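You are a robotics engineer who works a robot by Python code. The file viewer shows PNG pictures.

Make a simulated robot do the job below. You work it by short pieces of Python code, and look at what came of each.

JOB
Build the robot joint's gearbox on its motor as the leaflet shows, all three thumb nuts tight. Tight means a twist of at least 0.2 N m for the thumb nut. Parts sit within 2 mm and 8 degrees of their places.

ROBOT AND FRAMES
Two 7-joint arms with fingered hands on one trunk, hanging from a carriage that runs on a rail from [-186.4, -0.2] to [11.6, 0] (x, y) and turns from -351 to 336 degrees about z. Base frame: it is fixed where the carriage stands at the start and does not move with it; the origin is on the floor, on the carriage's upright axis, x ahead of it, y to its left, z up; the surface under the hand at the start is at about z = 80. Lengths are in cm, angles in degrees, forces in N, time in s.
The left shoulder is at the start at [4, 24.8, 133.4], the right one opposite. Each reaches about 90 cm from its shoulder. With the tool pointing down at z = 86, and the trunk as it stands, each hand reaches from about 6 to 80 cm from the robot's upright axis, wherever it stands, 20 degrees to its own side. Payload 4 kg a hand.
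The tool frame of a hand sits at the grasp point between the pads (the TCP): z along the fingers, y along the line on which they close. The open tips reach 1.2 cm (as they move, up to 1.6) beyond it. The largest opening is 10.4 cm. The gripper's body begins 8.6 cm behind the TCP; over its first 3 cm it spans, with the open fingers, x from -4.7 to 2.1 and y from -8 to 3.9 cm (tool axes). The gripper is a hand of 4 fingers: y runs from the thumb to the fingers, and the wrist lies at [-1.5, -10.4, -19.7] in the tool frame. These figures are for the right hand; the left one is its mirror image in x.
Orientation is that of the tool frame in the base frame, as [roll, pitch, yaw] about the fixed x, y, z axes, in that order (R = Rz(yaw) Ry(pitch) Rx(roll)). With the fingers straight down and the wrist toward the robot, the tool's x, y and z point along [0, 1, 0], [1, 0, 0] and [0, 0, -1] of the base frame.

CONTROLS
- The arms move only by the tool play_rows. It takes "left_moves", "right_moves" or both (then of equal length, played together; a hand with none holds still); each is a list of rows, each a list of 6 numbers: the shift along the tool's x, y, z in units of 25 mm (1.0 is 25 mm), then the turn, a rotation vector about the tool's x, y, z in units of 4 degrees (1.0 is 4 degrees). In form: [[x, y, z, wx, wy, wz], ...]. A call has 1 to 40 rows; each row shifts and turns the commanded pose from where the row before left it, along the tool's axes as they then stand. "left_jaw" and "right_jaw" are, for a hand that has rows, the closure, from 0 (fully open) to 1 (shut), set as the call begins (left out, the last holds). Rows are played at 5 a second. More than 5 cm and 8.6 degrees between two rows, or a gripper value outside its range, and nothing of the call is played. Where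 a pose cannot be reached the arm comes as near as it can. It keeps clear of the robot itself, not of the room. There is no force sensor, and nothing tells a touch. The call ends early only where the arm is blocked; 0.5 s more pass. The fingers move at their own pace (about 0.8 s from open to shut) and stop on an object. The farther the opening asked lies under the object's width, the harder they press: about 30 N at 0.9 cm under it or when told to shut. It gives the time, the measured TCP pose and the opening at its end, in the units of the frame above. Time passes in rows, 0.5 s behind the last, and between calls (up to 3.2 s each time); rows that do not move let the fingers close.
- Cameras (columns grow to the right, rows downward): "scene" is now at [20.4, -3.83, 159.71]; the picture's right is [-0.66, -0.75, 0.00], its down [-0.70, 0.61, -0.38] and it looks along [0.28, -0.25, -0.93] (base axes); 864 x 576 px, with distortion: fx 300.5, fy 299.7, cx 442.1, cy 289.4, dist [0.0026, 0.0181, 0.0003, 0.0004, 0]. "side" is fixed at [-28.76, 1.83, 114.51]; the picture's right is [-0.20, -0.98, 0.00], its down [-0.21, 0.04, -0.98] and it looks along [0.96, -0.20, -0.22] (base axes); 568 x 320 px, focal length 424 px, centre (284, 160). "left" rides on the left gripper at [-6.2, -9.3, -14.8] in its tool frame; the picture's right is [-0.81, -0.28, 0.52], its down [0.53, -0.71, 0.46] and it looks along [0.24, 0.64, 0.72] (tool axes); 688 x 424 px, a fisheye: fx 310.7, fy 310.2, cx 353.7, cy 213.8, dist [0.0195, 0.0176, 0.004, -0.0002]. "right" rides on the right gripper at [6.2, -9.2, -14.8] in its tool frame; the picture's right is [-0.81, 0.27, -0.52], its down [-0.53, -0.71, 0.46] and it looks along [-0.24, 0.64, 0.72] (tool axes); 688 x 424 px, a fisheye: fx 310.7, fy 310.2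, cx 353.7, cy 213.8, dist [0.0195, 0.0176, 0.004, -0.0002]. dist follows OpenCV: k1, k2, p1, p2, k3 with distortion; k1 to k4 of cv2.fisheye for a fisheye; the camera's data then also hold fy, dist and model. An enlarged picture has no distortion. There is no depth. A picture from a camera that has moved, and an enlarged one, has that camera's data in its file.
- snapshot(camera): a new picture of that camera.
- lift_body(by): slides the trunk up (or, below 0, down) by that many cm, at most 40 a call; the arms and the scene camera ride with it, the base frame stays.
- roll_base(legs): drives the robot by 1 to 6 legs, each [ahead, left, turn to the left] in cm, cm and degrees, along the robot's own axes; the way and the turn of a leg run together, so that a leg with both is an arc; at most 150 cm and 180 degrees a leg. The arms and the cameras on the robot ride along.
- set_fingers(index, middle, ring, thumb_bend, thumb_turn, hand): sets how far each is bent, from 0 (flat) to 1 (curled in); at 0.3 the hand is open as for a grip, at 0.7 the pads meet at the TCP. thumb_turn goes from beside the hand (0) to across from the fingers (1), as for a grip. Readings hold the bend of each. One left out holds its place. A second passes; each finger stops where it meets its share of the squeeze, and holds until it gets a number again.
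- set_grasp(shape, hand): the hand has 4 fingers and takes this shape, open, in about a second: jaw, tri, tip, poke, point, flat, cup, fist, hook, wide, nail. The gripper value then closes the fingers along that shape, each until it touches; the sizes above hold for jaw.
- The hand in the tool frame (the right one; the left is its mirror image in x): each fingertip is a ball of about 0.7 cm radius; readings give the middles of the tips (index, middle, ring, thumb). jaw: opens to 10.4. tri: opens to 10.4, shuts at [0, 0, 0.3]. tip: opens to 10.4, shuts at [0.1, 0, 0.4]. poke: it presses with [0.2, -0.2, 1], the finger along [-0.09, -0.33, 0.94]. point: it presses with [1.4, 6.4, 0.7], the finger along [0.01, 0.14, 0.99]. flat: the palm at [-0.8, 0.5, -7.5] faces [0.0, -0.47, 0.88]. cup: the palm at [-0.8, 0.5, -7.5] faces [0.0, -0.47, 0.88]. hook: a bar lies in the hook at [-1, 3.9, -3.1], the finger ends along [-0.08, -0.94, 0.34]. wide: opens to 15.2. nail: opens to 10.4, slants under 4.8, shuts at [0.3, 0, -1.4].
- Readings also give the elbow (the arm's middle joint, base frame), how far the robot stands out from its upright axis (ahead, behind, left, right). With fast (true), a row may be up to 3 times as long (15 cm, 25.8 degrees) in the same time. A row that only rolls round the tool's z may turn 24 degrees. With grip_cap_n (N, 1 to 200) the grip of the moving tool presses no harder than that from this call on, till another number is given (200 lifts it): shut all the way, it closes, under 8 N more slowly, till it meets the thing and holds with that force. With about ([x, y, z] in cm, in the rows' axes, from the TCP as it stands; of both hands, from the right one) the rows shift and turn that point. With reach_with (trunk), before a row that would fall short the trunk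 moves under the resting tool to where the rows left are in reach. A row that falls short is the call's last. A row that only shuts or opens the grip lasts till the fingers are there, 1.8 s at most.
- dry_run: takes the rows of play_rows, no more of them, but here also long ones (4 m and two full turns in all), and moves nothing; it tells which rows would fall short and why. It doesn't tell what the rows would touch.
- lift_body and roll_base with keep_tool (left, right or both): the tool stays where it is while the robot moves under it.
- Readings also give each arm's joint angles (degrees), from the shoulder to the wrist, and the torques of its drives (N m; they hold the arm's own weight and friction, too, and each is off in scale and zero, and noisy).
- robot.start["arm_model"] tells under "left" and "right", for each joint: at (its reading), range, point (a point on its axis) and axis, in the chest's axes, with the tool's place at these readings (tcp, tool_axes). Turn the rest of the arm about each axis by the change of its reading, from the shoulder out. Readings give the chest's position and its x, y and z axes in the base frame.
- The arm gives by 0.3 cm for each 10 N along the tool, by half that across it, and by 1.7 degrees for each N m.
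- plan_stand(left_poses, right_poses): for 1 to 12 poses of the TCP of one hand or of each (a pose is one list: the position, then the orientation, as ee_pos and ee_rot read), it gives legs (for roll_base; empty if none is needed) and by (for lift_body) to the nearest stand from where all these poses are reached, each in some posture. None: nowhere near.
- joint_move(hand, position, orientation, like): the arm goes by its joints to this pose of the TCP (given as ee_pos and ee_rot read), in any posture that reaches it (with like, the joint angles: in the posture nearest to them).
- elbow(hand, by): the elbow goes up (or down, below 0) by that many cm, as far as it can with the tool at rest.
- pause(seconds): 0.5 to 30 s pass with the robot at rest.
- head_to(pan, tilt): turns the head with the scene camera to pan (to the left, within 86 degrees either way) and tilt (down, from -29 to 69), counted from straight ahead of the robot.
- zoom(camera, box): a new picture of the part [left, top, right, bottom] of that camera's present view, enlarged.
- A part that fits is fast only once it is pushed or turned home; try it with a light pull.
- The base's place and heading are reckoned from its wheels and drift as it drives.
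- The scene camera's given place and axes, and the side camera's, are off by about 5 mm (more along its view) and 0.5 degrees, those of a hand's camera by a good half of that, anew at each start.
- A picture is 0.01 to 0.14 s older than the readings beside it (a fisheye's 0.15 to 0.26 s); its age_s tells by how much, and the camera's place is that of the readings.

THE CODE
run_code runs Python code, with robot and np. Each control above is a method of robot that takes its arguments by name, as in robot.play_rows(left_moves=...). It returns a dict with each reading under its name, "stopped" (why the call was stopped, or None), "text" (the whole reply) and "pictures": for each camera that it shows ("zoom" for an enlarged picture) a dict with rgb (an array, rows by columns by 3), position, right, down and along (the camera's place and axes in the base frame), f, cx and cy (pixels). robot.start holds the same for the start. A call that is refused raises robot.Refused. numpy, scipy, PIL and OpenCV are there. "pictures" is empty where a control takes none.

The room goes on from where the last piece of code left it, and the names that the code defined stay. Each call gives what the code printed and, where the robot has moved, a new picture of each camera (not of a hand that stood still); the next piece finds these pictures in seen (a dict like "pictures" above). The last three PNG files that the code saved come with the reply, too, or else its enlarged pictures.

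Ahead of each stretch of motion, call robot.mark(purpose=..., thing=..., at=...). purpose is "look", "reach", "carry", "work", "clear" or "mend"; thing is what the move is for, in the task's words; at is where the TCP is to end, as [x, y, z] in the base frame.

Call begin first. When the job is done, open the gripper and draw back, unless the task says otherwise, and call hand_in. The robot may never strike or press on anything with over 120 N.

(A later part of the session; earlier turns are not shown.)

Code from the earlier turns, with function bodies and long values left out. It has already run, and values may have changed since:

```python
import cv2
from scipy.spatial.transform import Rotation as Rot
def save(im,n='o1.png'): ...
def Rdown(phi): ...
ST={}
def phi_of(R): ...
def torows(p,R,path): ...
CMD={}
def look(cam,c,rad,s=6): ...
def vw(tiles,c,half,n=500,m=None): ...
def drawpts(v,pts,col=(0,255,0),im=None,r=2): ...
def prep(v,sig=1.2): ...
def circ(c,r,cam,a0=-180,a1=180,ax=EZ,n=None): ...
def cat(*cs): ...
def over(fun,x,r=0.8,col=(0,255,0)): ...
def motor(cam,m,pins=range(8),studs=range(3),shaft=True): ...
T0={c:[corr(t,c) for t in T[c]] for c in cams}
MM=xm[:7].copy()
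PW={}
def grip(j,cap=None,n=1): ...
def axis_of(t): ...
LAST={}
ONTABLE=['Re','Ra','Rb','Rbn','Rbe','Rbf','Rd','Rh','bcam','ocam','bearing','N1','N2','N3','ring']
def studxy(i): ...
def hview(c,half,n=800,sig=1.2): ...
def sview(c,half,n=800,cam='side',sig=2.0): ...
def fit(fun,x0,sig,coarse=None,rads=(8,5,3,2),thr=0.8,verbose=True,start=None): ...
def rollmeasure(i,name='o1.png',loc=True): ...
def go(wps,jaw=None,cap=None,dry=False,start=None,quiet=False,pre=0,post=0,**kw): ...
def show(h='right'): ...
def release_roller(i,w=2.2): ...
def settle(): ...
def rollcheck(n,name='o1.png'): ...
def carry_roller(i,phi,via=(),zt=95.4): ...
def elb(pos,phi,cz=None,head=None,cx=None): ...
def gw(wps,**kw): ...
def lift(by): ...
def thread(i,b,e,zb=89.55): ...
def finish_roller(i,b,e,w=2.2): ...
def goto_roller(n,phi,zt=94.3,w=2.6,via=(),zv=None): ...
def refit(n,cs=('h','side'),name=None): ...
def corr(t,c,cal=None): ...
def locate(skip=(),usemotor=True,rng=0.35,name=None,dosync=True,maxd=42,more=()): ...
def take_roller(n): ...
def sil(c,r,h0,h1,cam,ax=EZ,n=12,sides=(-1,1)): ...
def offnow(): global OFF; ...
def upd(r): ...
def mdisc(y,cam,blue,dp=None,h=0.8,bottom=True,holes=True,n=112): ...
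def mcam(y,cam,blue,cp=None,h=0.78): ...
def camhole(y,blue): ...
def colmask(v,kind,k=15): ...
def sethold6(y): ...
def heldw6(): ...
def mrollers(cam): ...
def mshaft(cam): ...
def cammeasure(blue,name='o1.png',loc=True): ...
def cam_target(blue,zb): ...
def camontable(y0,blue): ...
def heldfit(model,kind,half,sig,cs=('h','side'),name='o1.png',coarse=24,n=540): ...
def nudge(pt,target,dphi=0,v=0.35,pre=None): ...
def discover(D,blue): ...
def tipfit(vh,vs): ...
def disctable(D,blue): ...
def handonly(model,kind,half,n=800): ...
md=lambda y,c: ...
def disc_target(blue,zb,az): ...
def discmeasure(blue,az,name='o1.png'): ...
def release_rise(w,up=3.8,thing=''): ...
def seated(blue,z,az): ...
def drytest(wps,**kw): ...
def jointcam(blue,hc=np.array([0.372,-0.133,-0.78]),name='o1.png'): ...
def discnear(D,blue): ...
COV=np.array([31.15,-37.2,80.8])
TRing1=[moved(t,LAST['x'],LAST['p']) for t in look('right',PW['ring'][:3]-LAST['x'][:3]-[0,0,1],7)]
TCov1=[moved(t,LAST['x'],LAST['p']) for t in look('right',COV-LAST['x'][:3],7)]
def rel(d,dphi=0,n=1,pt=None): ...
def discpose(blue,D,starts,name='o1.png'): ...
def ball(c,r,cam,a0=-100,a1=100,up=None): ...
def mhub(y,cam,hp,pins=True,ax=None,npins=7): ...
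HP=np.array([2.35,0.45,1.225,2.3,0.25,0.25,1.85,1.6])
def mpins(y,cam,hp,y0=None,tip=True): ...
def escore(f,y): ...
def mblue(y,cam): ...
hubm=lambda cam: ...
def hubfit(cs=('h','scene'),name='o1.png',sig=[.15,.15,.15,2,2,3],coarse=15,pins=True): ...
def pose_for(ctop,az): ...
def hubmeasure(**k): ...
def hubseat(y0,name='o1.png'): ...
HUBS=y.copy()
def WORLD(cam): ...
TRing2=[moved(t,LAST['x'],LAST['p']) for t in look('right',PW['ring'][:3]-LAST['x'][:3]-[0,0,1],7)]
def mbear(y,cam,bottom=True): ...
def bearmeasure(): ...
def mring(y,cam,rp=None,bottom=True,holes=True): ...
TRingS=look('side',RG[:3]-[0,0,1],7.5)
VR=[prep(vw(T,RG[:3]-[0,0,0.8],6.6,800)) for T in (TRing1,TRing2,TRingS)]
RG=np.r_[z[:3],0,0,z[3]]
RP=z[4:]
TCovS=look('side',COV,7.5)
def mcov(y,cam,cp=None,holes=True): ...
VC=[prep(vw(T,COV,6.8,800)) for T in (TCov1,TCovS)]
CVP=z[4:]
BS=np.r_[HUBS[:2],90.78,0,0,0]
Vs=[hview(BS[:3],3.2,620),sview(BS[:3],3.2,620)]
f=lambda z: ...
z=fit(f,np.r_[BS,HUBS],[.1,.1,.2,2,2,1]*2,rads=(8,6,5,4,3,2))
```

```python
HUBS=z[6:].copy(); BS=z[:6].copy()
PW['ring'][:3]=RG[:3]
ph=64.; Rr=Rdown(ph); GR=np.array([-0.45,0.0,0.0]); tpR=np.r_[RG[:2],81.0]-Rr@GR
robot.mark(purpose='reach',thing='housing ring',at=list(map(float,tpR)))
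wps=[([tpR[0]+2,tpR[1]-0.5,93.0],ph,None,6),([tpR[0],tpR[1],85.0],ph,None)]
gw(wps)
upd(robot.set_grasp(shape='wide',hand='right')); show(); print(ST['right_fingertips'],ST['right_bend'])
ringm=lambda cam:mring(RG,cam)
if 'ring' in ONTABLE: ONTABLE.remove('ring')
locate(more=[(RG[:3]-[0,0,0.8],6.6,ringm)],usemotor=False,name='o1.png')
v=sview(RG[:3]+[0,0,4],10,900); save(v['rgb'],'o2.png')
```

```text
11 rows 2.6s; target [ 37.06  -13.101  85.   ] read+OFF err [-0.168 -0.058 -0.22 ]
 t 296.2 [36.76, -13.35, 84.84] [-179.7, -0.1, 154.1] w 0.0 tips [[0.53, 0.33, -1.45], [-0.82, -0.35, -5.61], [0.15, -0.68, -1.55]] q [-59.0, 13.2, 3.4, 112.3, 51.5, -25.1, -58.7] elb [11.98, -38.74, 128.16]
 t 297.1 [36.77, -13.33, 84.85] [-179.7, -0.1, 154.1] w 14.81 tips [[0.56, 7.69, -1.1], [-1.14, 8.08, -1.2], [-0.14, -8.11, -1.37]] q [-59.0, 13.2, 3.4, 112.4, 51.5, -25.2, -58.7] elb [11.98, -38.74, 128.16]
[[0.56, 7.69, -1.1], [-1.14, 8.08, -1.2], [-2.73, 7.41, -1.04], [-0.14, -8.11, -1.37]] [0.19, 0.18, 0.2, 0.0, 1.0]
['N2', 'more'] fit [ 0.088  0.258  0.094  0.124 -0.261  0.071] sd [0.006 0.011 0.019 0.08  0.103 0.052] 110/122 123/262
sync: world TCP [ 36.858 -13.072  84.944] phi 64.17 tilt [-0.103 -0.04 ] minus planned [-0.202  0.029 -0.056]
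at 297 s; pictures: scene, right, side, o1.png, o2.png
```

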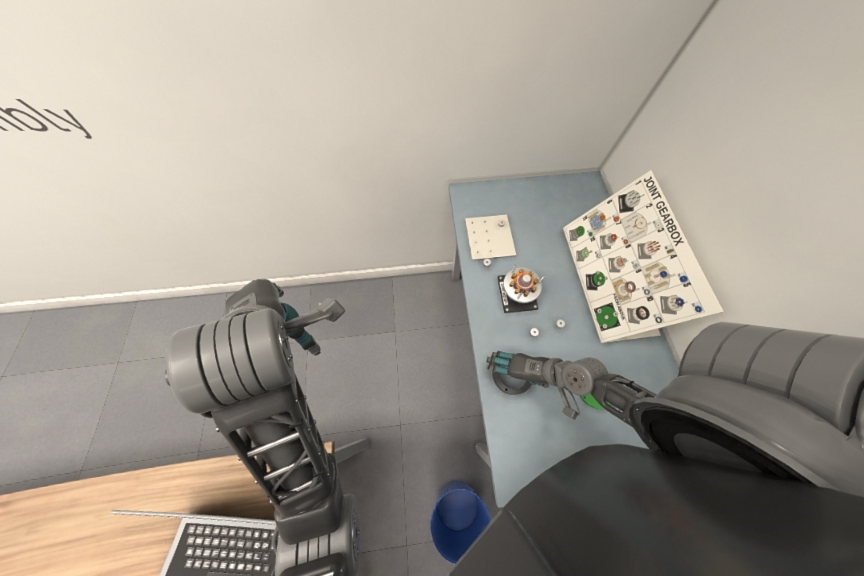

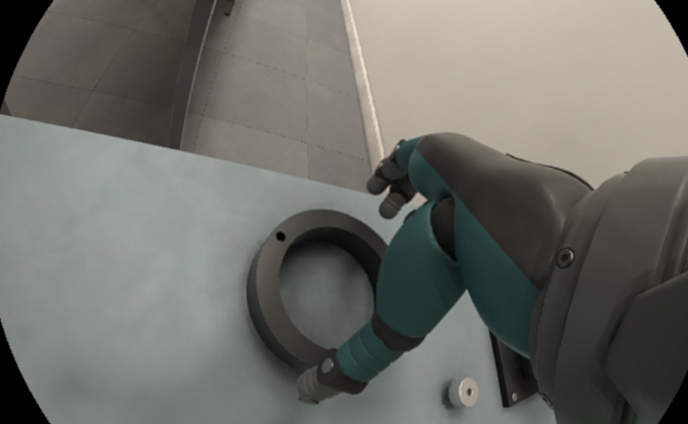

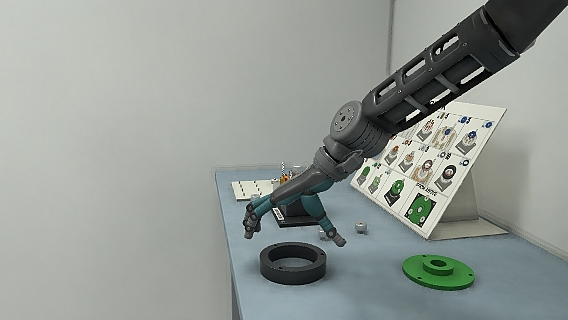

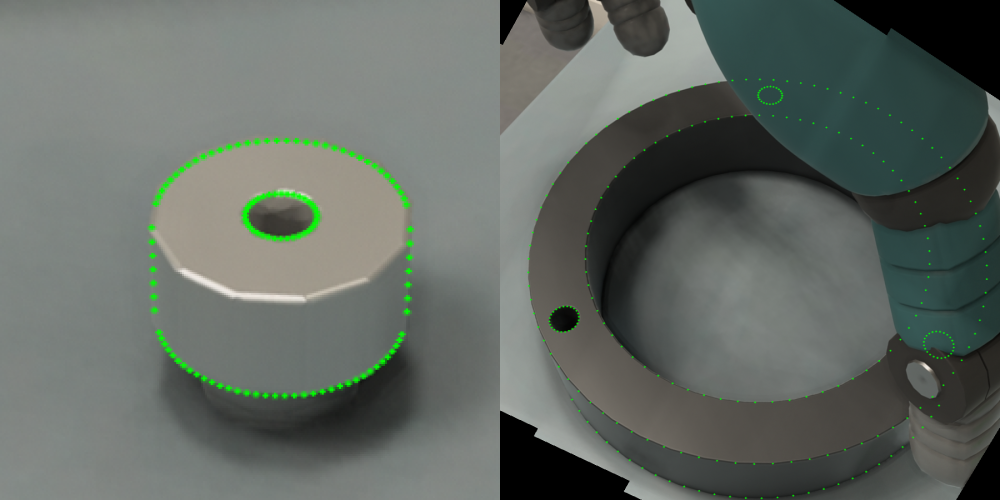

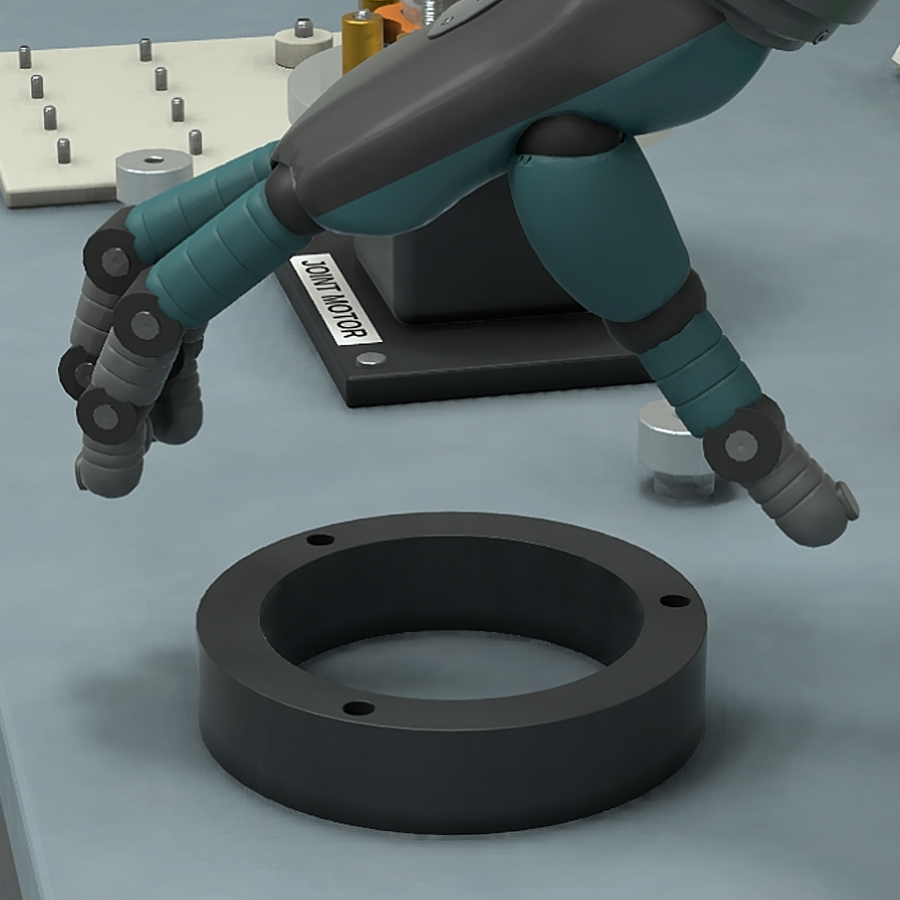

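```python
GR=np.array([-0.5,-0.1,0.0]); tpR=np.r_[RG[:2],81.4]-Rr@GR
gw([(tpR+[0,0,1.8],ph,1.2,0.7),(tpR,ph,0.9)],jaw=0.13,cap=12); settle(); print(ST['right_fingertips'])
locate(more=[(RG[:3]-[0,0,0.8],6.6,ringm)],usemotor=False)
print('ring in tool',CMD['R'].T@(RG[:3]-CMD['p']))
v=sview(RG[:3]+[0,0,2],9,900); save(v['rgb'],'o2.png')
```

```text
4 rows 1.4s; target [ 37.059 -12.989  81.4  ] read+OFF err [ 0.073 -0.05   0.05 ]
 t 298.5 [37.0, -13.23, 81.51] [-179.7, -0.1, 154.1] w 13.44 tips [[0.57, 7.19, -0.63], [-1.06, 7.09, -0.54], [0.09, -7.13, -0.56]] q [-54.4, 14.5, 0.9, 104.7, 55.7, -22.0, -62.5] elb [13.97, -38.45, 126.21]
[[0.61, 7.3, -0.6], [-1.13, 7.32, -0.52], [-2.75, 7.38, -0.92], [-0.01, -7.29, -0.74]]
['N2', 'more'] fit [ 0.095  0.222 -0.041  0.157 -0.145  0.081] sd [0.007 0.007 0.012 0.076 0.077 0.045] 105/122 131/262
sync: world TCP [ 37.115 -13.018  81.489] phi 64.18 tilt [-0.113 -0.015] minus planned [ 0.056 -0.029  0.089]
ring in tool [-0.438 -0.102 -1.044]
at 299 s; pictures: scene, right, side, o2.png
```

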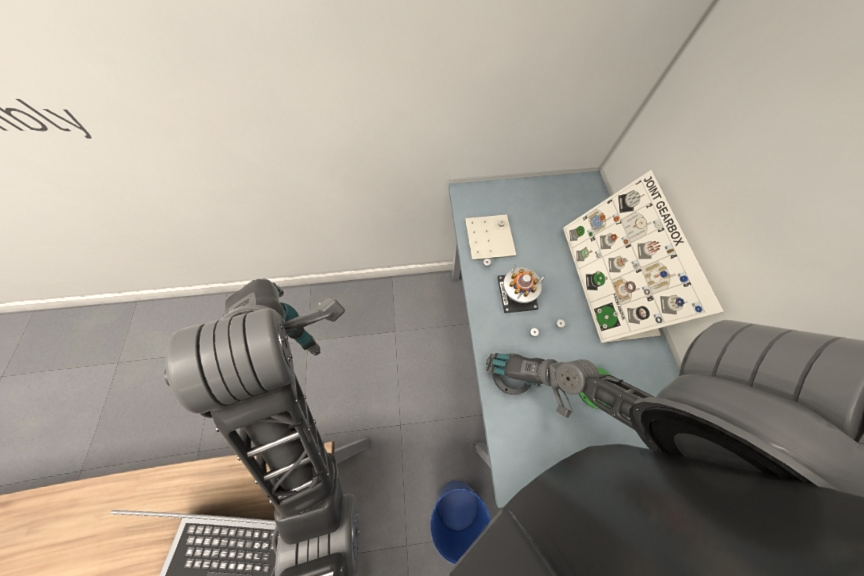

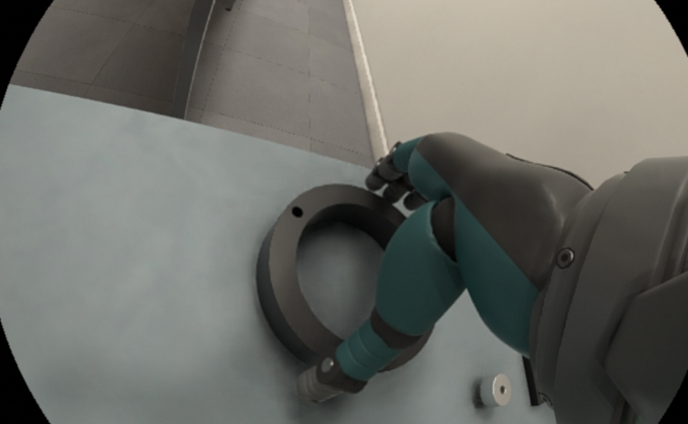

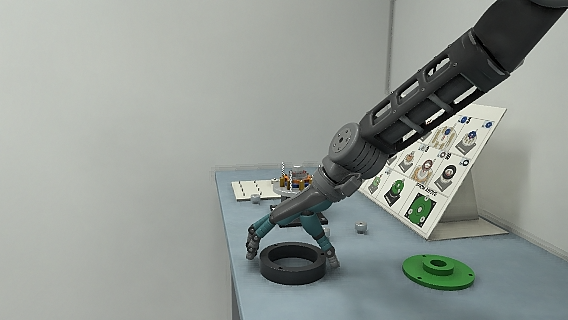

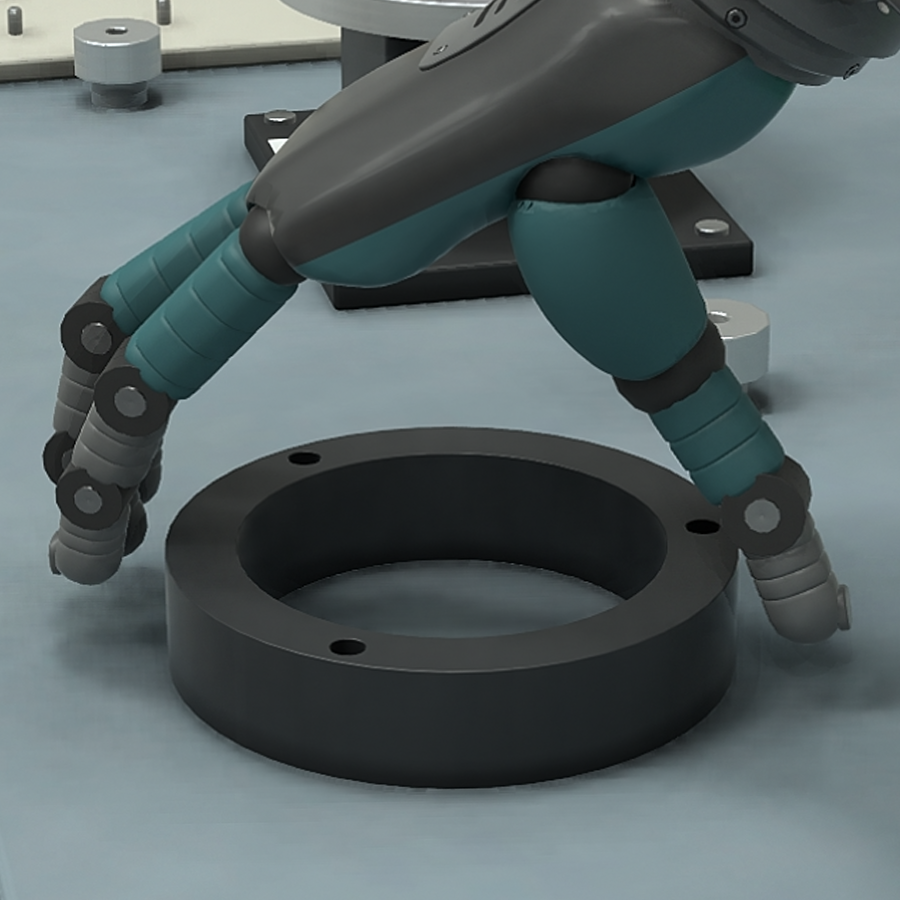

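```python
grip(1,12); print(ST['right_fingertips']); sethold6(RG)
up=CMD['p']+[0,0,1.8]
robot.mark(purpose='carry',thing='housing ring',at=list(map(float,up)))
gw([(up,None,0.9)]); settle(); print(ST['right_fingertips'])
locate(usemotor=False)
y=heldfit(mring,None,6.6,[.2,.2,.2,3,3,3],n=800,coarse=24)
```

```text
t 300.7 [37.16, -13.26, 81.64] [-179.6, -0.1, 153.8] w 11.11 tips [[0.66, 6.31, 0.1], [-1.18, 6.19, 0.34], [-0.01, -6.33, -0.13]] q [-54.5, 14.2, 1.1, 105.0, 55.3, -22.2, -62.2] elb [13.9, -38.3, 126.07]
[[0.66, 6.31, 0.1], [-1.18, 6.19, 0.34], [-2.77, 5.87, -0.08], [-0.01, -6.33, -0.13]]
in tool [-0.438 -0.102 -1.044] [-0.001 -0.002 -1.   ] az -39.7
3 rows 1.0s; target [ 37.115 -13.018  83.289] read+OFF err [ 0.047 -0.122 -0.119]
 t 301.7 [37.03, -13.33, 83.23] [-179.7, -0.2, 153.8] w 11.14 tips [[0.59, 6.16, 0.12], [-1.18, 6.19, 0.34], [-0.01, -6.33, -0.13]] q [-56.8, 13.5, 2.5, 108.8, 53.2, -23.9, -60.3] elb [12.62, -38.57, 126.85]
[[0.71, 6.26, 0.17], [-1.18, 6.19, 0.34], [-2.77, 5.87, -0.08], [-0.06, -6.36, -0.07]]
['N2'] fit [ 0.116  0.272  0.057 -0.042 -0.091  0.032] sd [0.063 0.033 0.057 0.145 0.141 0.14 ] 108/122
sync: world TCP [ 37.156 -13.058  83.257] phi 63.73 tilt [-0.222  0.221] minus planned [ 0.041 -0.04  -0.032]
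fit [ 37.485 -13.346  84.155   0.186  -0.002  23.463] sd [0.006 0.005 0.005 0.078 0.048 0.148] 121/262 176/262
in tool [-0.421 -0.117 -0.898] [ 0.    -0.008 -1.   ] az -40.3
at 302 s; pictures: scene, right, side, o1.png
```

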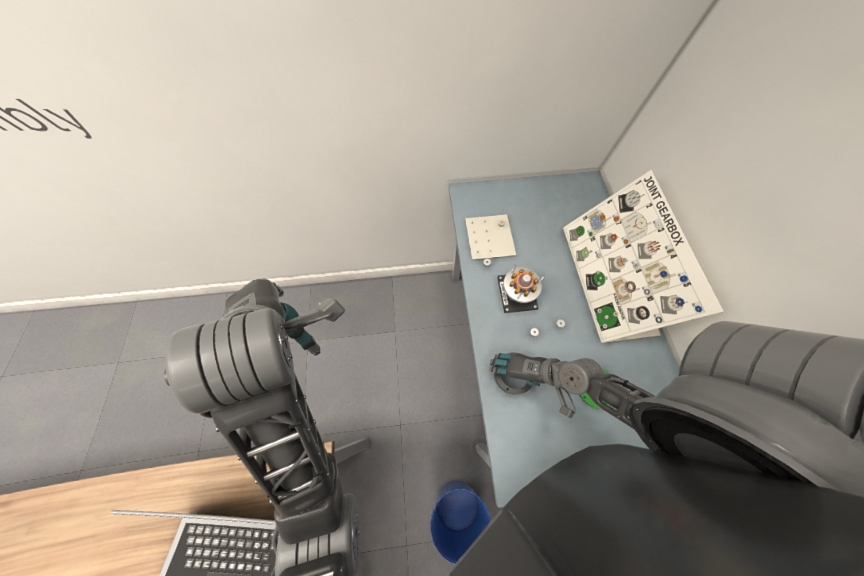

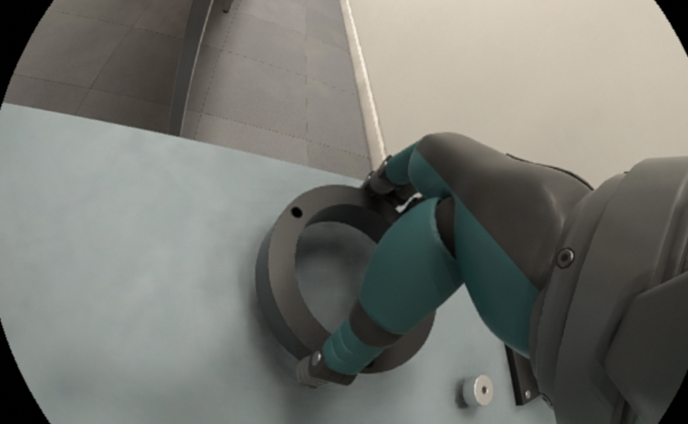

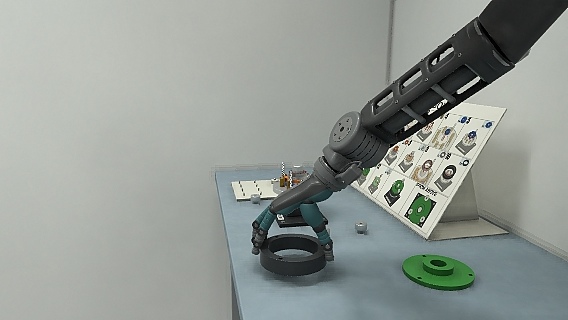

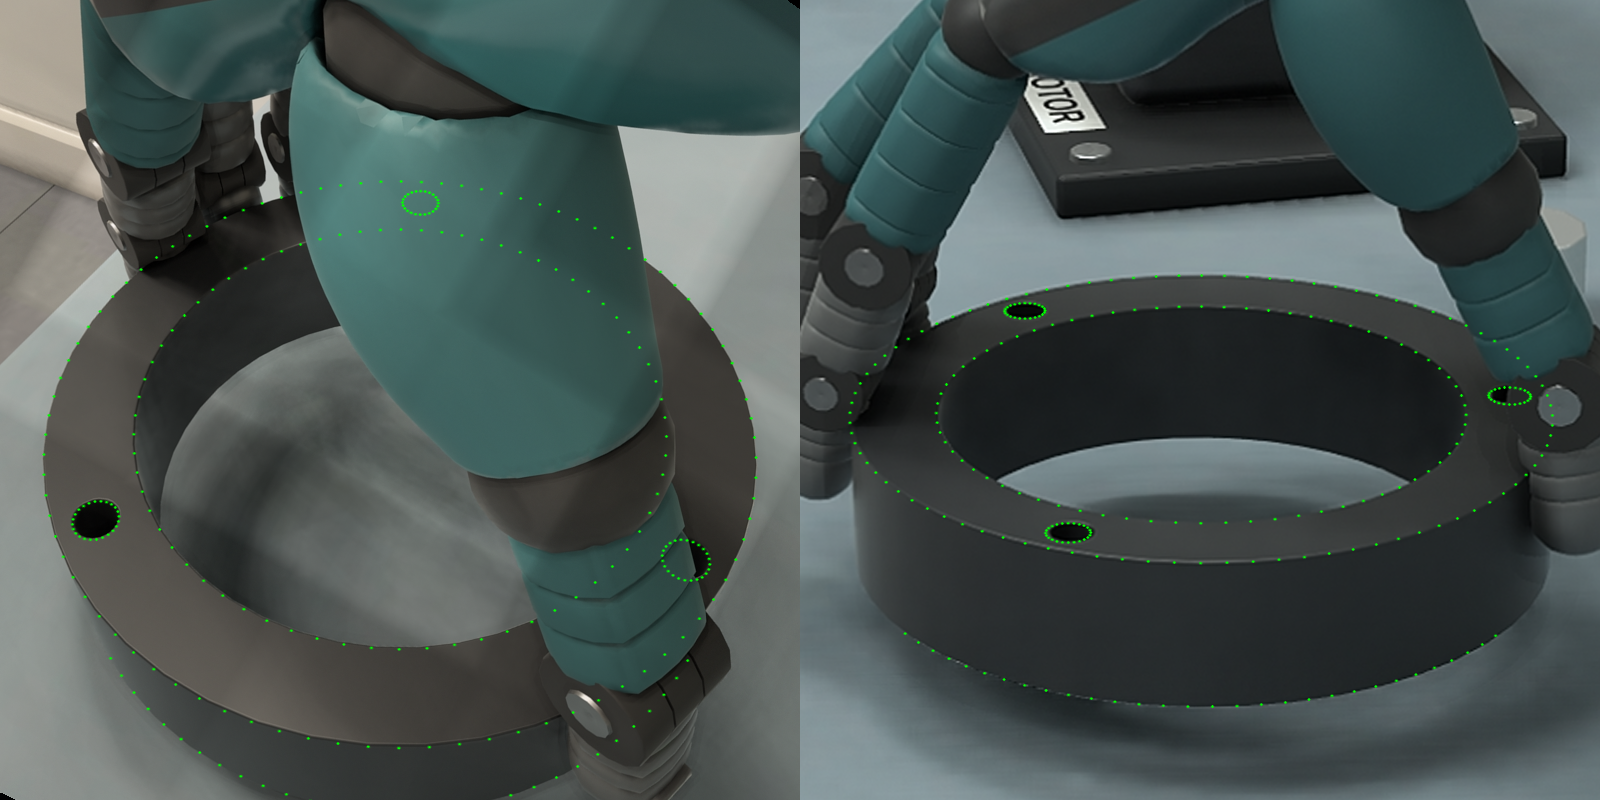

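```python
SC=np.mean([np.array(studxy(i))[:2] for i in range(3)],0); AZS=np.mean([(np.degrees(np.arctan2(*(np.array(studxy(i))[:2]-SC)[::-1]))-120*i)%360 for i in range(3)]); print(SC,AZS,[studxy(i) for i in range(3)])
tp,Rt=pose_for(np.r_[SC,92.2+0.6+2.5],AZS); p=CMD['p'].copy(); print(tp,phi_of(Rt))
robot.mark(purpose='carry',thing='housing ring',at=list(map(float,tp-[0,0,5.3])))
wps=[([p[0]+7,p[1]-2,95.6],Rt,None,4.0),([tp[0],tp[1],95.6],Rt,None,1.0),(tp,Rt,1.2)]
gw(wps,v=3.5,a=1.3); settle()
def blocked(P,cam,c,ro,ri,h,m=0.08):
    """is the ray from P to cam cut by the upright annulus with top centre c"""
    d=cam-P; hid=np.zeros(len(P),bool)
    for zz in np.linspace(c[2]-h,c[2],7):
        s=(zz-P[:,2])/d[:,2]; Q=P+s[:,None]*d; r=np.linalg.norm(Q[:,:2]-c[:2],axis=1); hid|=(s>0.002)&(r<ro+m)&(r>ri-m)
    return hid
def WORLD0(cam): return cat(motor(cam,MM,pins=[]),mrollers(cam),mhub(HUBS,cam,HP),mbear(BS,cam))
_KC={}
def WORLD(cam):
    P,T=WORLD0(cam); key=tuple(np.round(np.asarray(cam)/4)) 
    k=[kk for kk,(c0,_) in _KC.items() if np.linalg.norm(c0-cam)<2.5]
    if not k:
        keep=np.ones(len(P),bool)
        for o in OCC: keep&=~blocked(P,cam,*o)
        _KC[len(_KC)]=(np.array(cam),keep); k=[len(_KC)-1]
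    keep=_KC[k[0]][1]; return P[keep],T[keep]
def setocc(l):
    global OCC
    OCC=l; _KC.clear()
def ringmeasure(name='o1.png'):
    setocc([(heldw6()[:3],5.8,4.37,2.5)]); locate()
    y=heldfit(mring,None,6.6,[.15,.15,.15,1.5,1.5,2],cs=('h','side','scene'),n=800,name=None,coarse=18); ims=LAST['ims']; b=y[:3]-2.5*axis_of(y[3:5])
    for v,im in zip(LAST['Vs'],ims): drawpts(v,WORLD(v['position'])[0],(255,0,0),im,0.8)
    save(np.hstack([cv2.resize(i,(640,640),interpolation=cv2.INTER_AREA) for i in ims]),name); print('bottom centre',b,'offset',b[:2]-SC,'angle error %.2f'%(y[5]-AZS),'tilt',y[3:5]); return y,b
y,b=ringmeasure()
```

```text
[ 62.952 -20.137] 30.105154546949525 [array([ 67.407, -17.553]), array([ 58.487, -17.57 ]), array([ 62.961, -25.287])]
[ 62.592 -19.891  94.401] 70.37488851705005
13 rows 3.1s; target [ 62.592 -19.891  94.401] read+OFF err [-0.032  0.071 -0.191]
 t 305.3 [62.42, -20.03, 94.27] [-179.3, 0.1, 160.4] w 11.29 tips [[0.65, 6.27, 0.12], [-1.1, 6.07, 0.31], [0.05, -6.46, -0.1]] q [-40.3, 40.1, 20.6, 102.6, 78.0, -49.1, -58.8] elb [29.91, -43.49, 126.48]
['motor', 'N2'] fit [ 0.208  0.193  0.055  0.177  0.069 -0.162] sd [0.011 0.009 0.017 0.082 0.063 0.055] 306/571 84/122
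sync: world TCP [ 62.628 -19.837  94.345] phi 70.24 tilt [-0.516  0.212] minus planned [ 0.037  0.054 -0.056]
fit [ 63.003 -20.154  95.207  -0.375   1.394  30.038] sd [0.005 0.004 0.003 0.052 0.045 0.112] 120/262 196/262 107/262
in tool [-0.459 -0.18  -0.86 ] [-0.02   0.005 -1.   ] az -40.2
bottom centre [ 62.942 -20.171  92.707] offset [-0.01  -0.034] angle error -0.07 tilt [-0.375  1.394]
at 306 s; pictures: scene, right, side, o1.png
```

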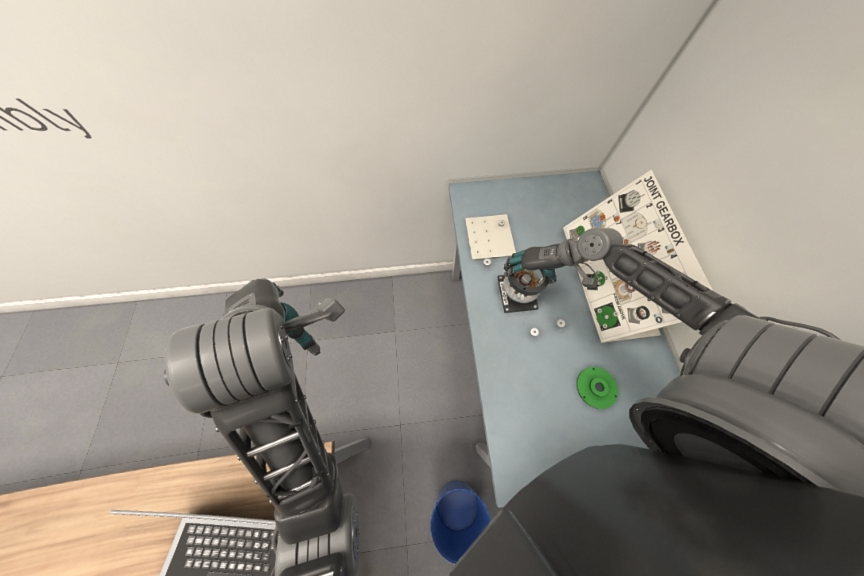

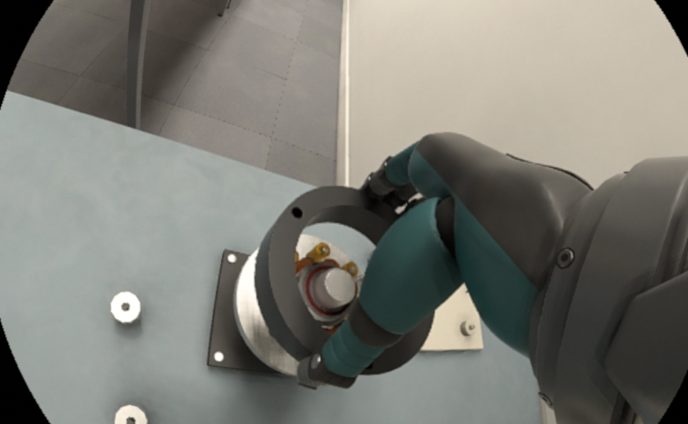

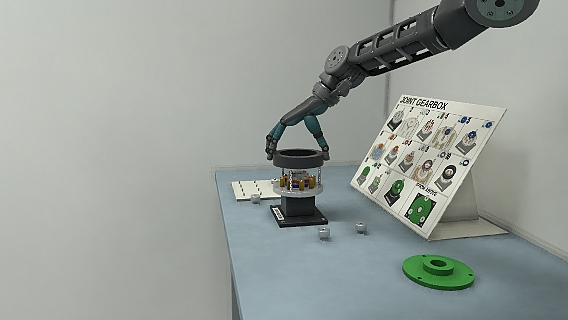

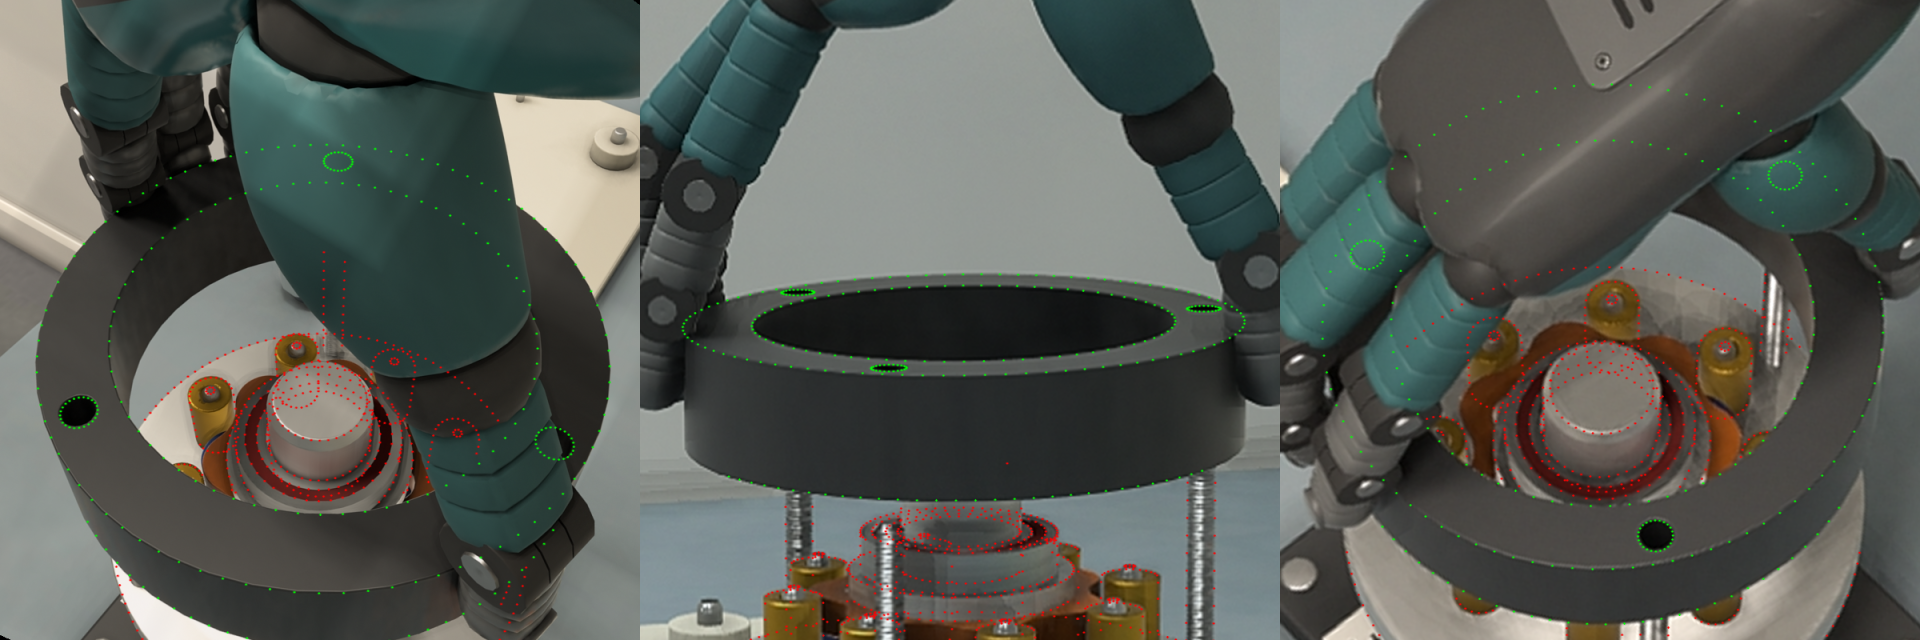

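```python
def level(pt,target,tilt,dphi=0,n=3):
    p=CMD['p'].copy(); R=CMD['R']; path=[]; w=np.radians([-tilt[0],-tilt[1],dphi])
    for s in (np.linspace(0,1,n+1)[1:]):
        s=s*(2-s) if n>2 else s; Rz=Rot.from_rotvec(w*s).as_matrix(); path.append((pt+(np.array(target)-pt)*s+Rz@(p-pt),Rz@R))
    r=upd(robot.play_rows(right_moves=torows(p,R,path))); CMD['p'],CMD['R']=path[-1]
    if r.get('stopped'): print(r['text'])
    settle()
level(b,np.r_[SC,92.35],y[3:5]*0.9,AZS-y[5],n=4)
y,b=ringmeasure()
```

```text
['motor', 'N2'] fit [ 0.041  0.324 -0.051  0.148  0.047 -0.059] sd [0.011 0.009 0.016 0.077 0.063 0.054] 293/570 80/122
sync: world TCP [ 62.551 -19.816  94.019] phi 70.24 tilt [-0.062 -0.834] minus planned [-0.051 -0.003  0.037]
fit [ 62.933 -20.12   94.859   0.051   0.346  30.148] sd [0.004 0.004 0.004 0.053 0.046 0.101] 126/262 196/262 112/262
in tool [-0.474 -0.154 -0.833] [-0.02   0.005 -1.   ] az -40.1
bottom centre [ 62.918 -20.118  92.359] offset [-0.034  0.018] angle error 0.04 tilt [0.051 0.346]
at 307 s; pictures: scene, right, side, o1.png
```

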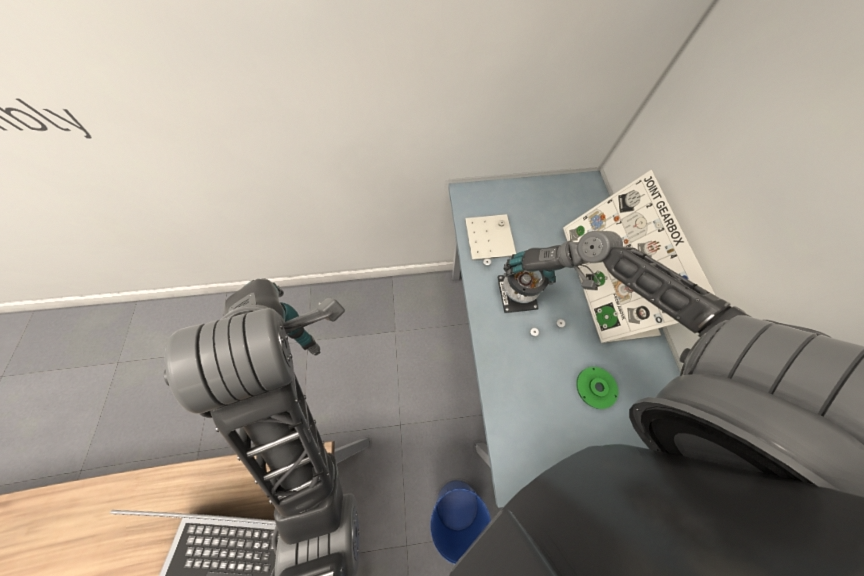

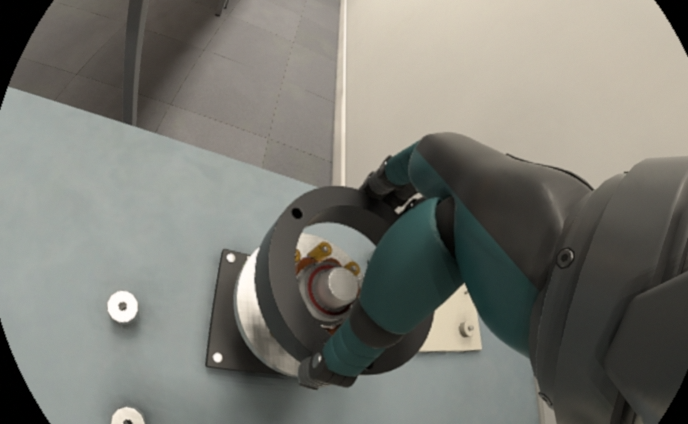

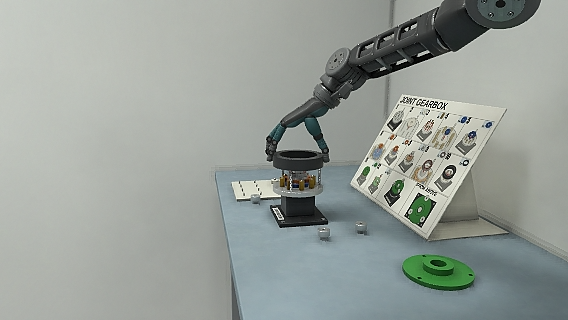

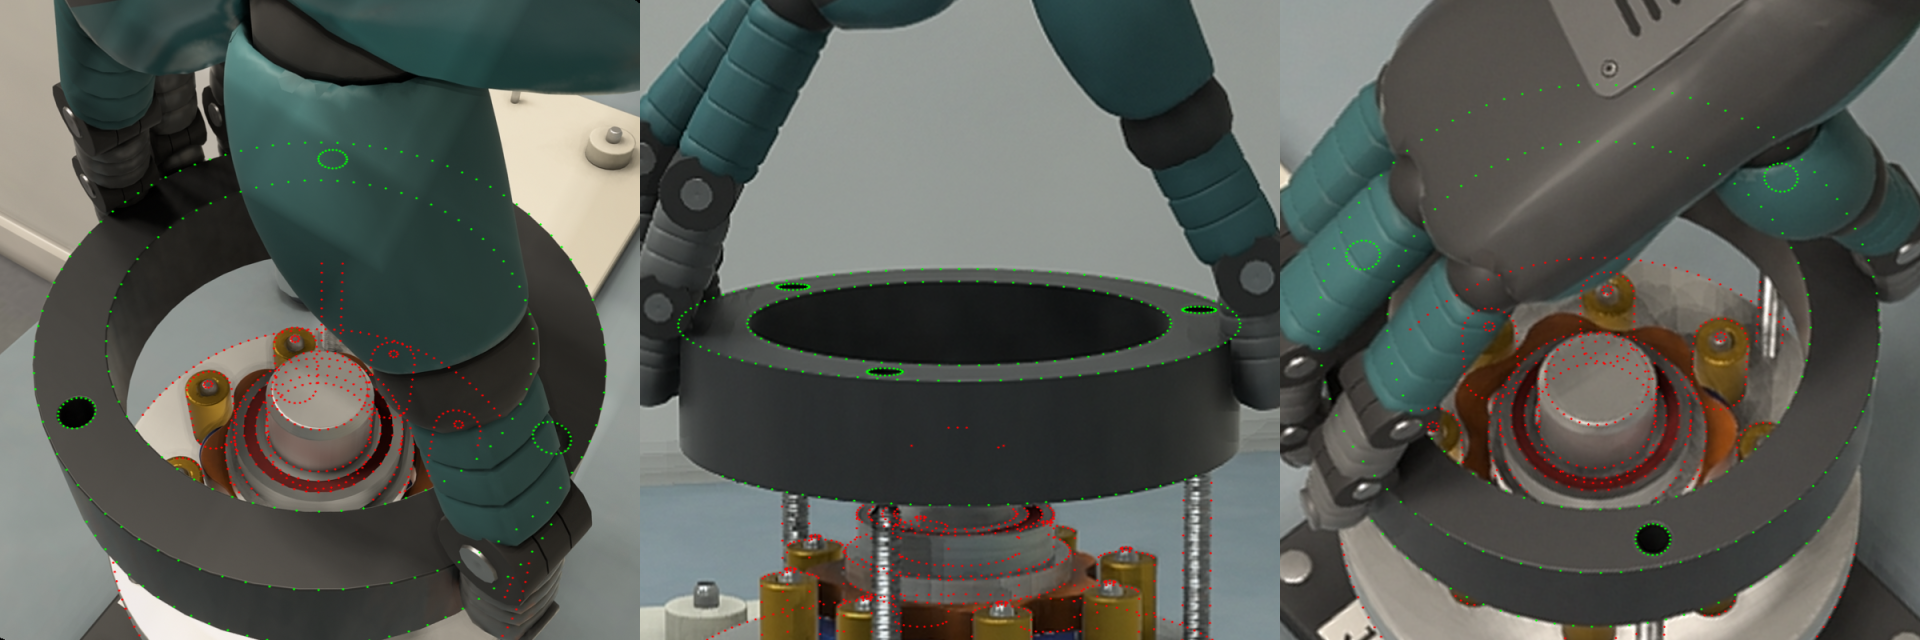

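```python
rel([0.01,0,-0.75],n=5)
y,b=ringmeasure()
```

```text
['motor', 'N2'] fit [ 0.173  0.324  0.002  0.163  0.068 -0.079] sd [0.01  0.007 0.016 0.073 0.063 0.054] 311/599 82/122
sync: world TCP [ 62.563 -19.806  93.292] phi 70.22 tilt [-0.048 -0.813] minus planned [0.002 0.01  0.022]
fit [ 62.934 -20.108  94.125  -0.136   0.08   29.935] sd [0.004 0.004 0.003 0.053 0.046 0.1  ] 122/262 192/262 113/262
in tool [-0.463 -0.155 -0.827] [-0.014  0.007 -1.   ] az -40.3
bottom centre [ 62.931 -20.114  91.625] offset [-0.021  0.022] angle error -0.17 tilt [-0.136  0.08 ]
at 309 s; pictures: scene, right, side, o1.png
```

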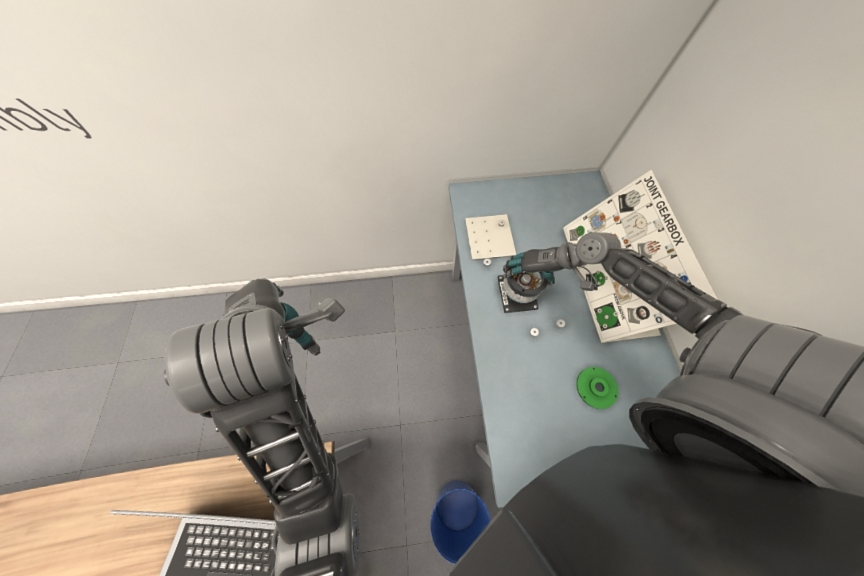

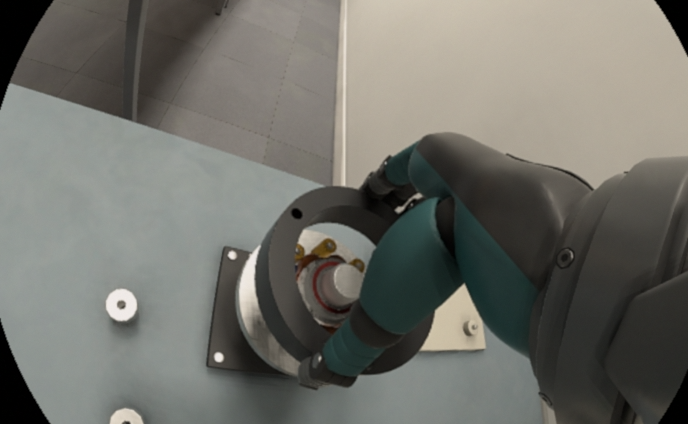

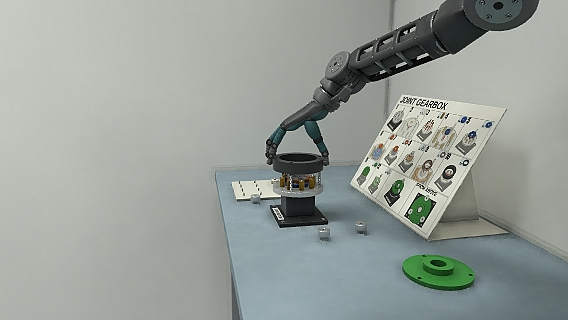

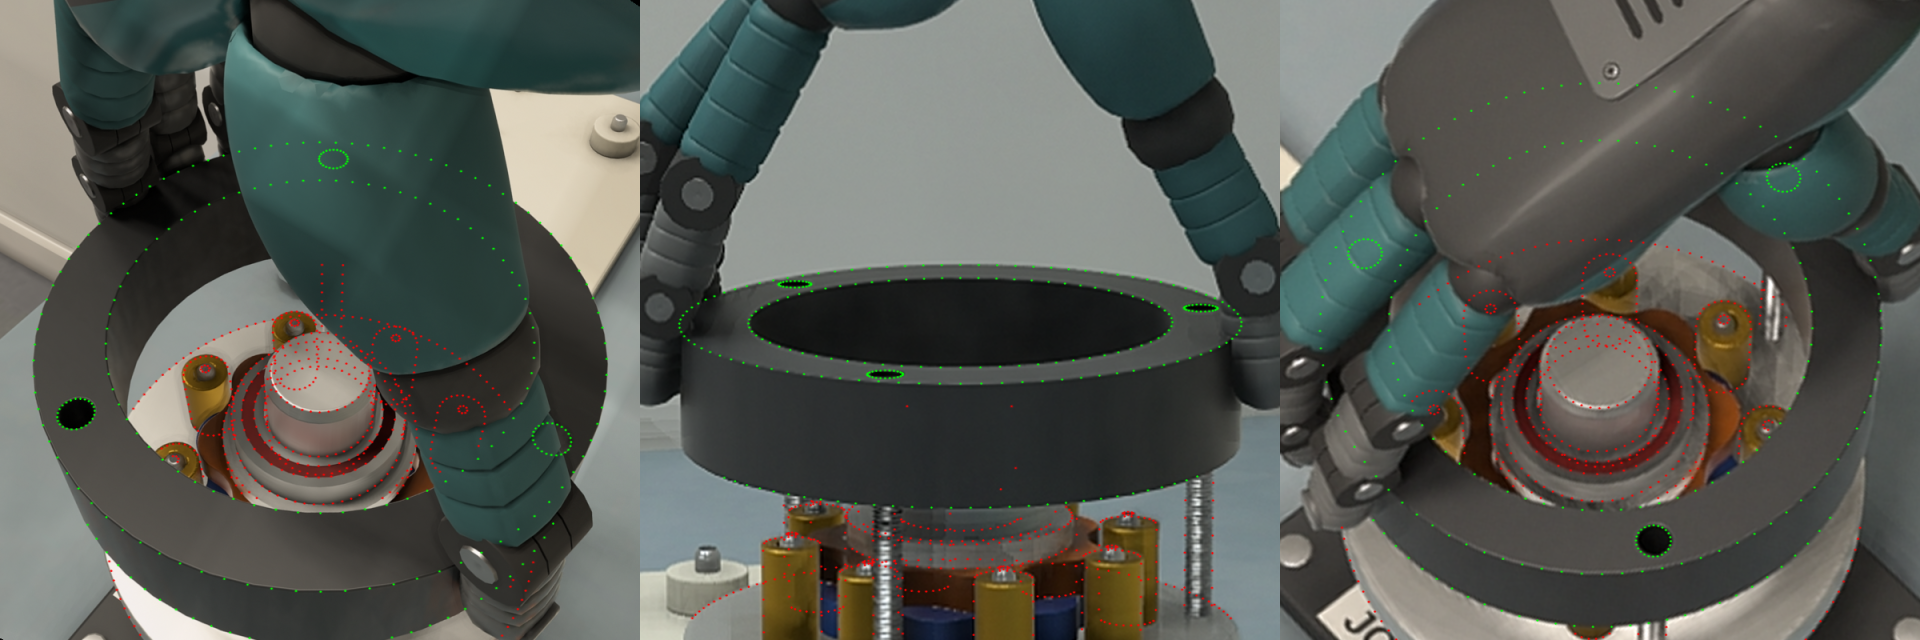

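```python
rel([0.0,0,-2.4],n=8); show()
y,b=ringmeasure()
```

```text
t 311.5 [62.52, -20.06, 90.95] [179.9, 0.9, 160.3] w 11.14 tips [[0.65, 6.27, 0.12], [-1.11, 6.12, 0.24], [-0.04, -6.4, -0.06]] q [-37.0, 38.0, 17.0, 97.2, 78.5, -46.4, -64.3] elb [30.22, -42.07, 125.36]
['motor', 'N2'] fit [ 0.074  0.289 -0.032  0.009  0.178 -0.087] sd [0.008 0.007 0.017 0.088 0.067 0.061] 257/644 76/122
sync: world TCP [ 62.594 -19.771  90.918] phi 70.21 tilt [-0.202 -0.703] minus planned [0.031 0.036 0.026]
fit [ 62.96  -20.084  91.789  -0.079   0.257  29.673] sd [0.005 0.004 0.004 0.057 0.049 0.139] 110/262 179/262 94/262
in tool [-0.462 -0.17  -0.865] [-0.016  0.004 -1.   ] az -40.5
bottom centre [ 62.949 -20.088  89.289] offset [-0.003  0.049] angle error -0.43 tilt [-0.079  0.257]
at 311 s; pictures: scene, right, side, o1.png
```

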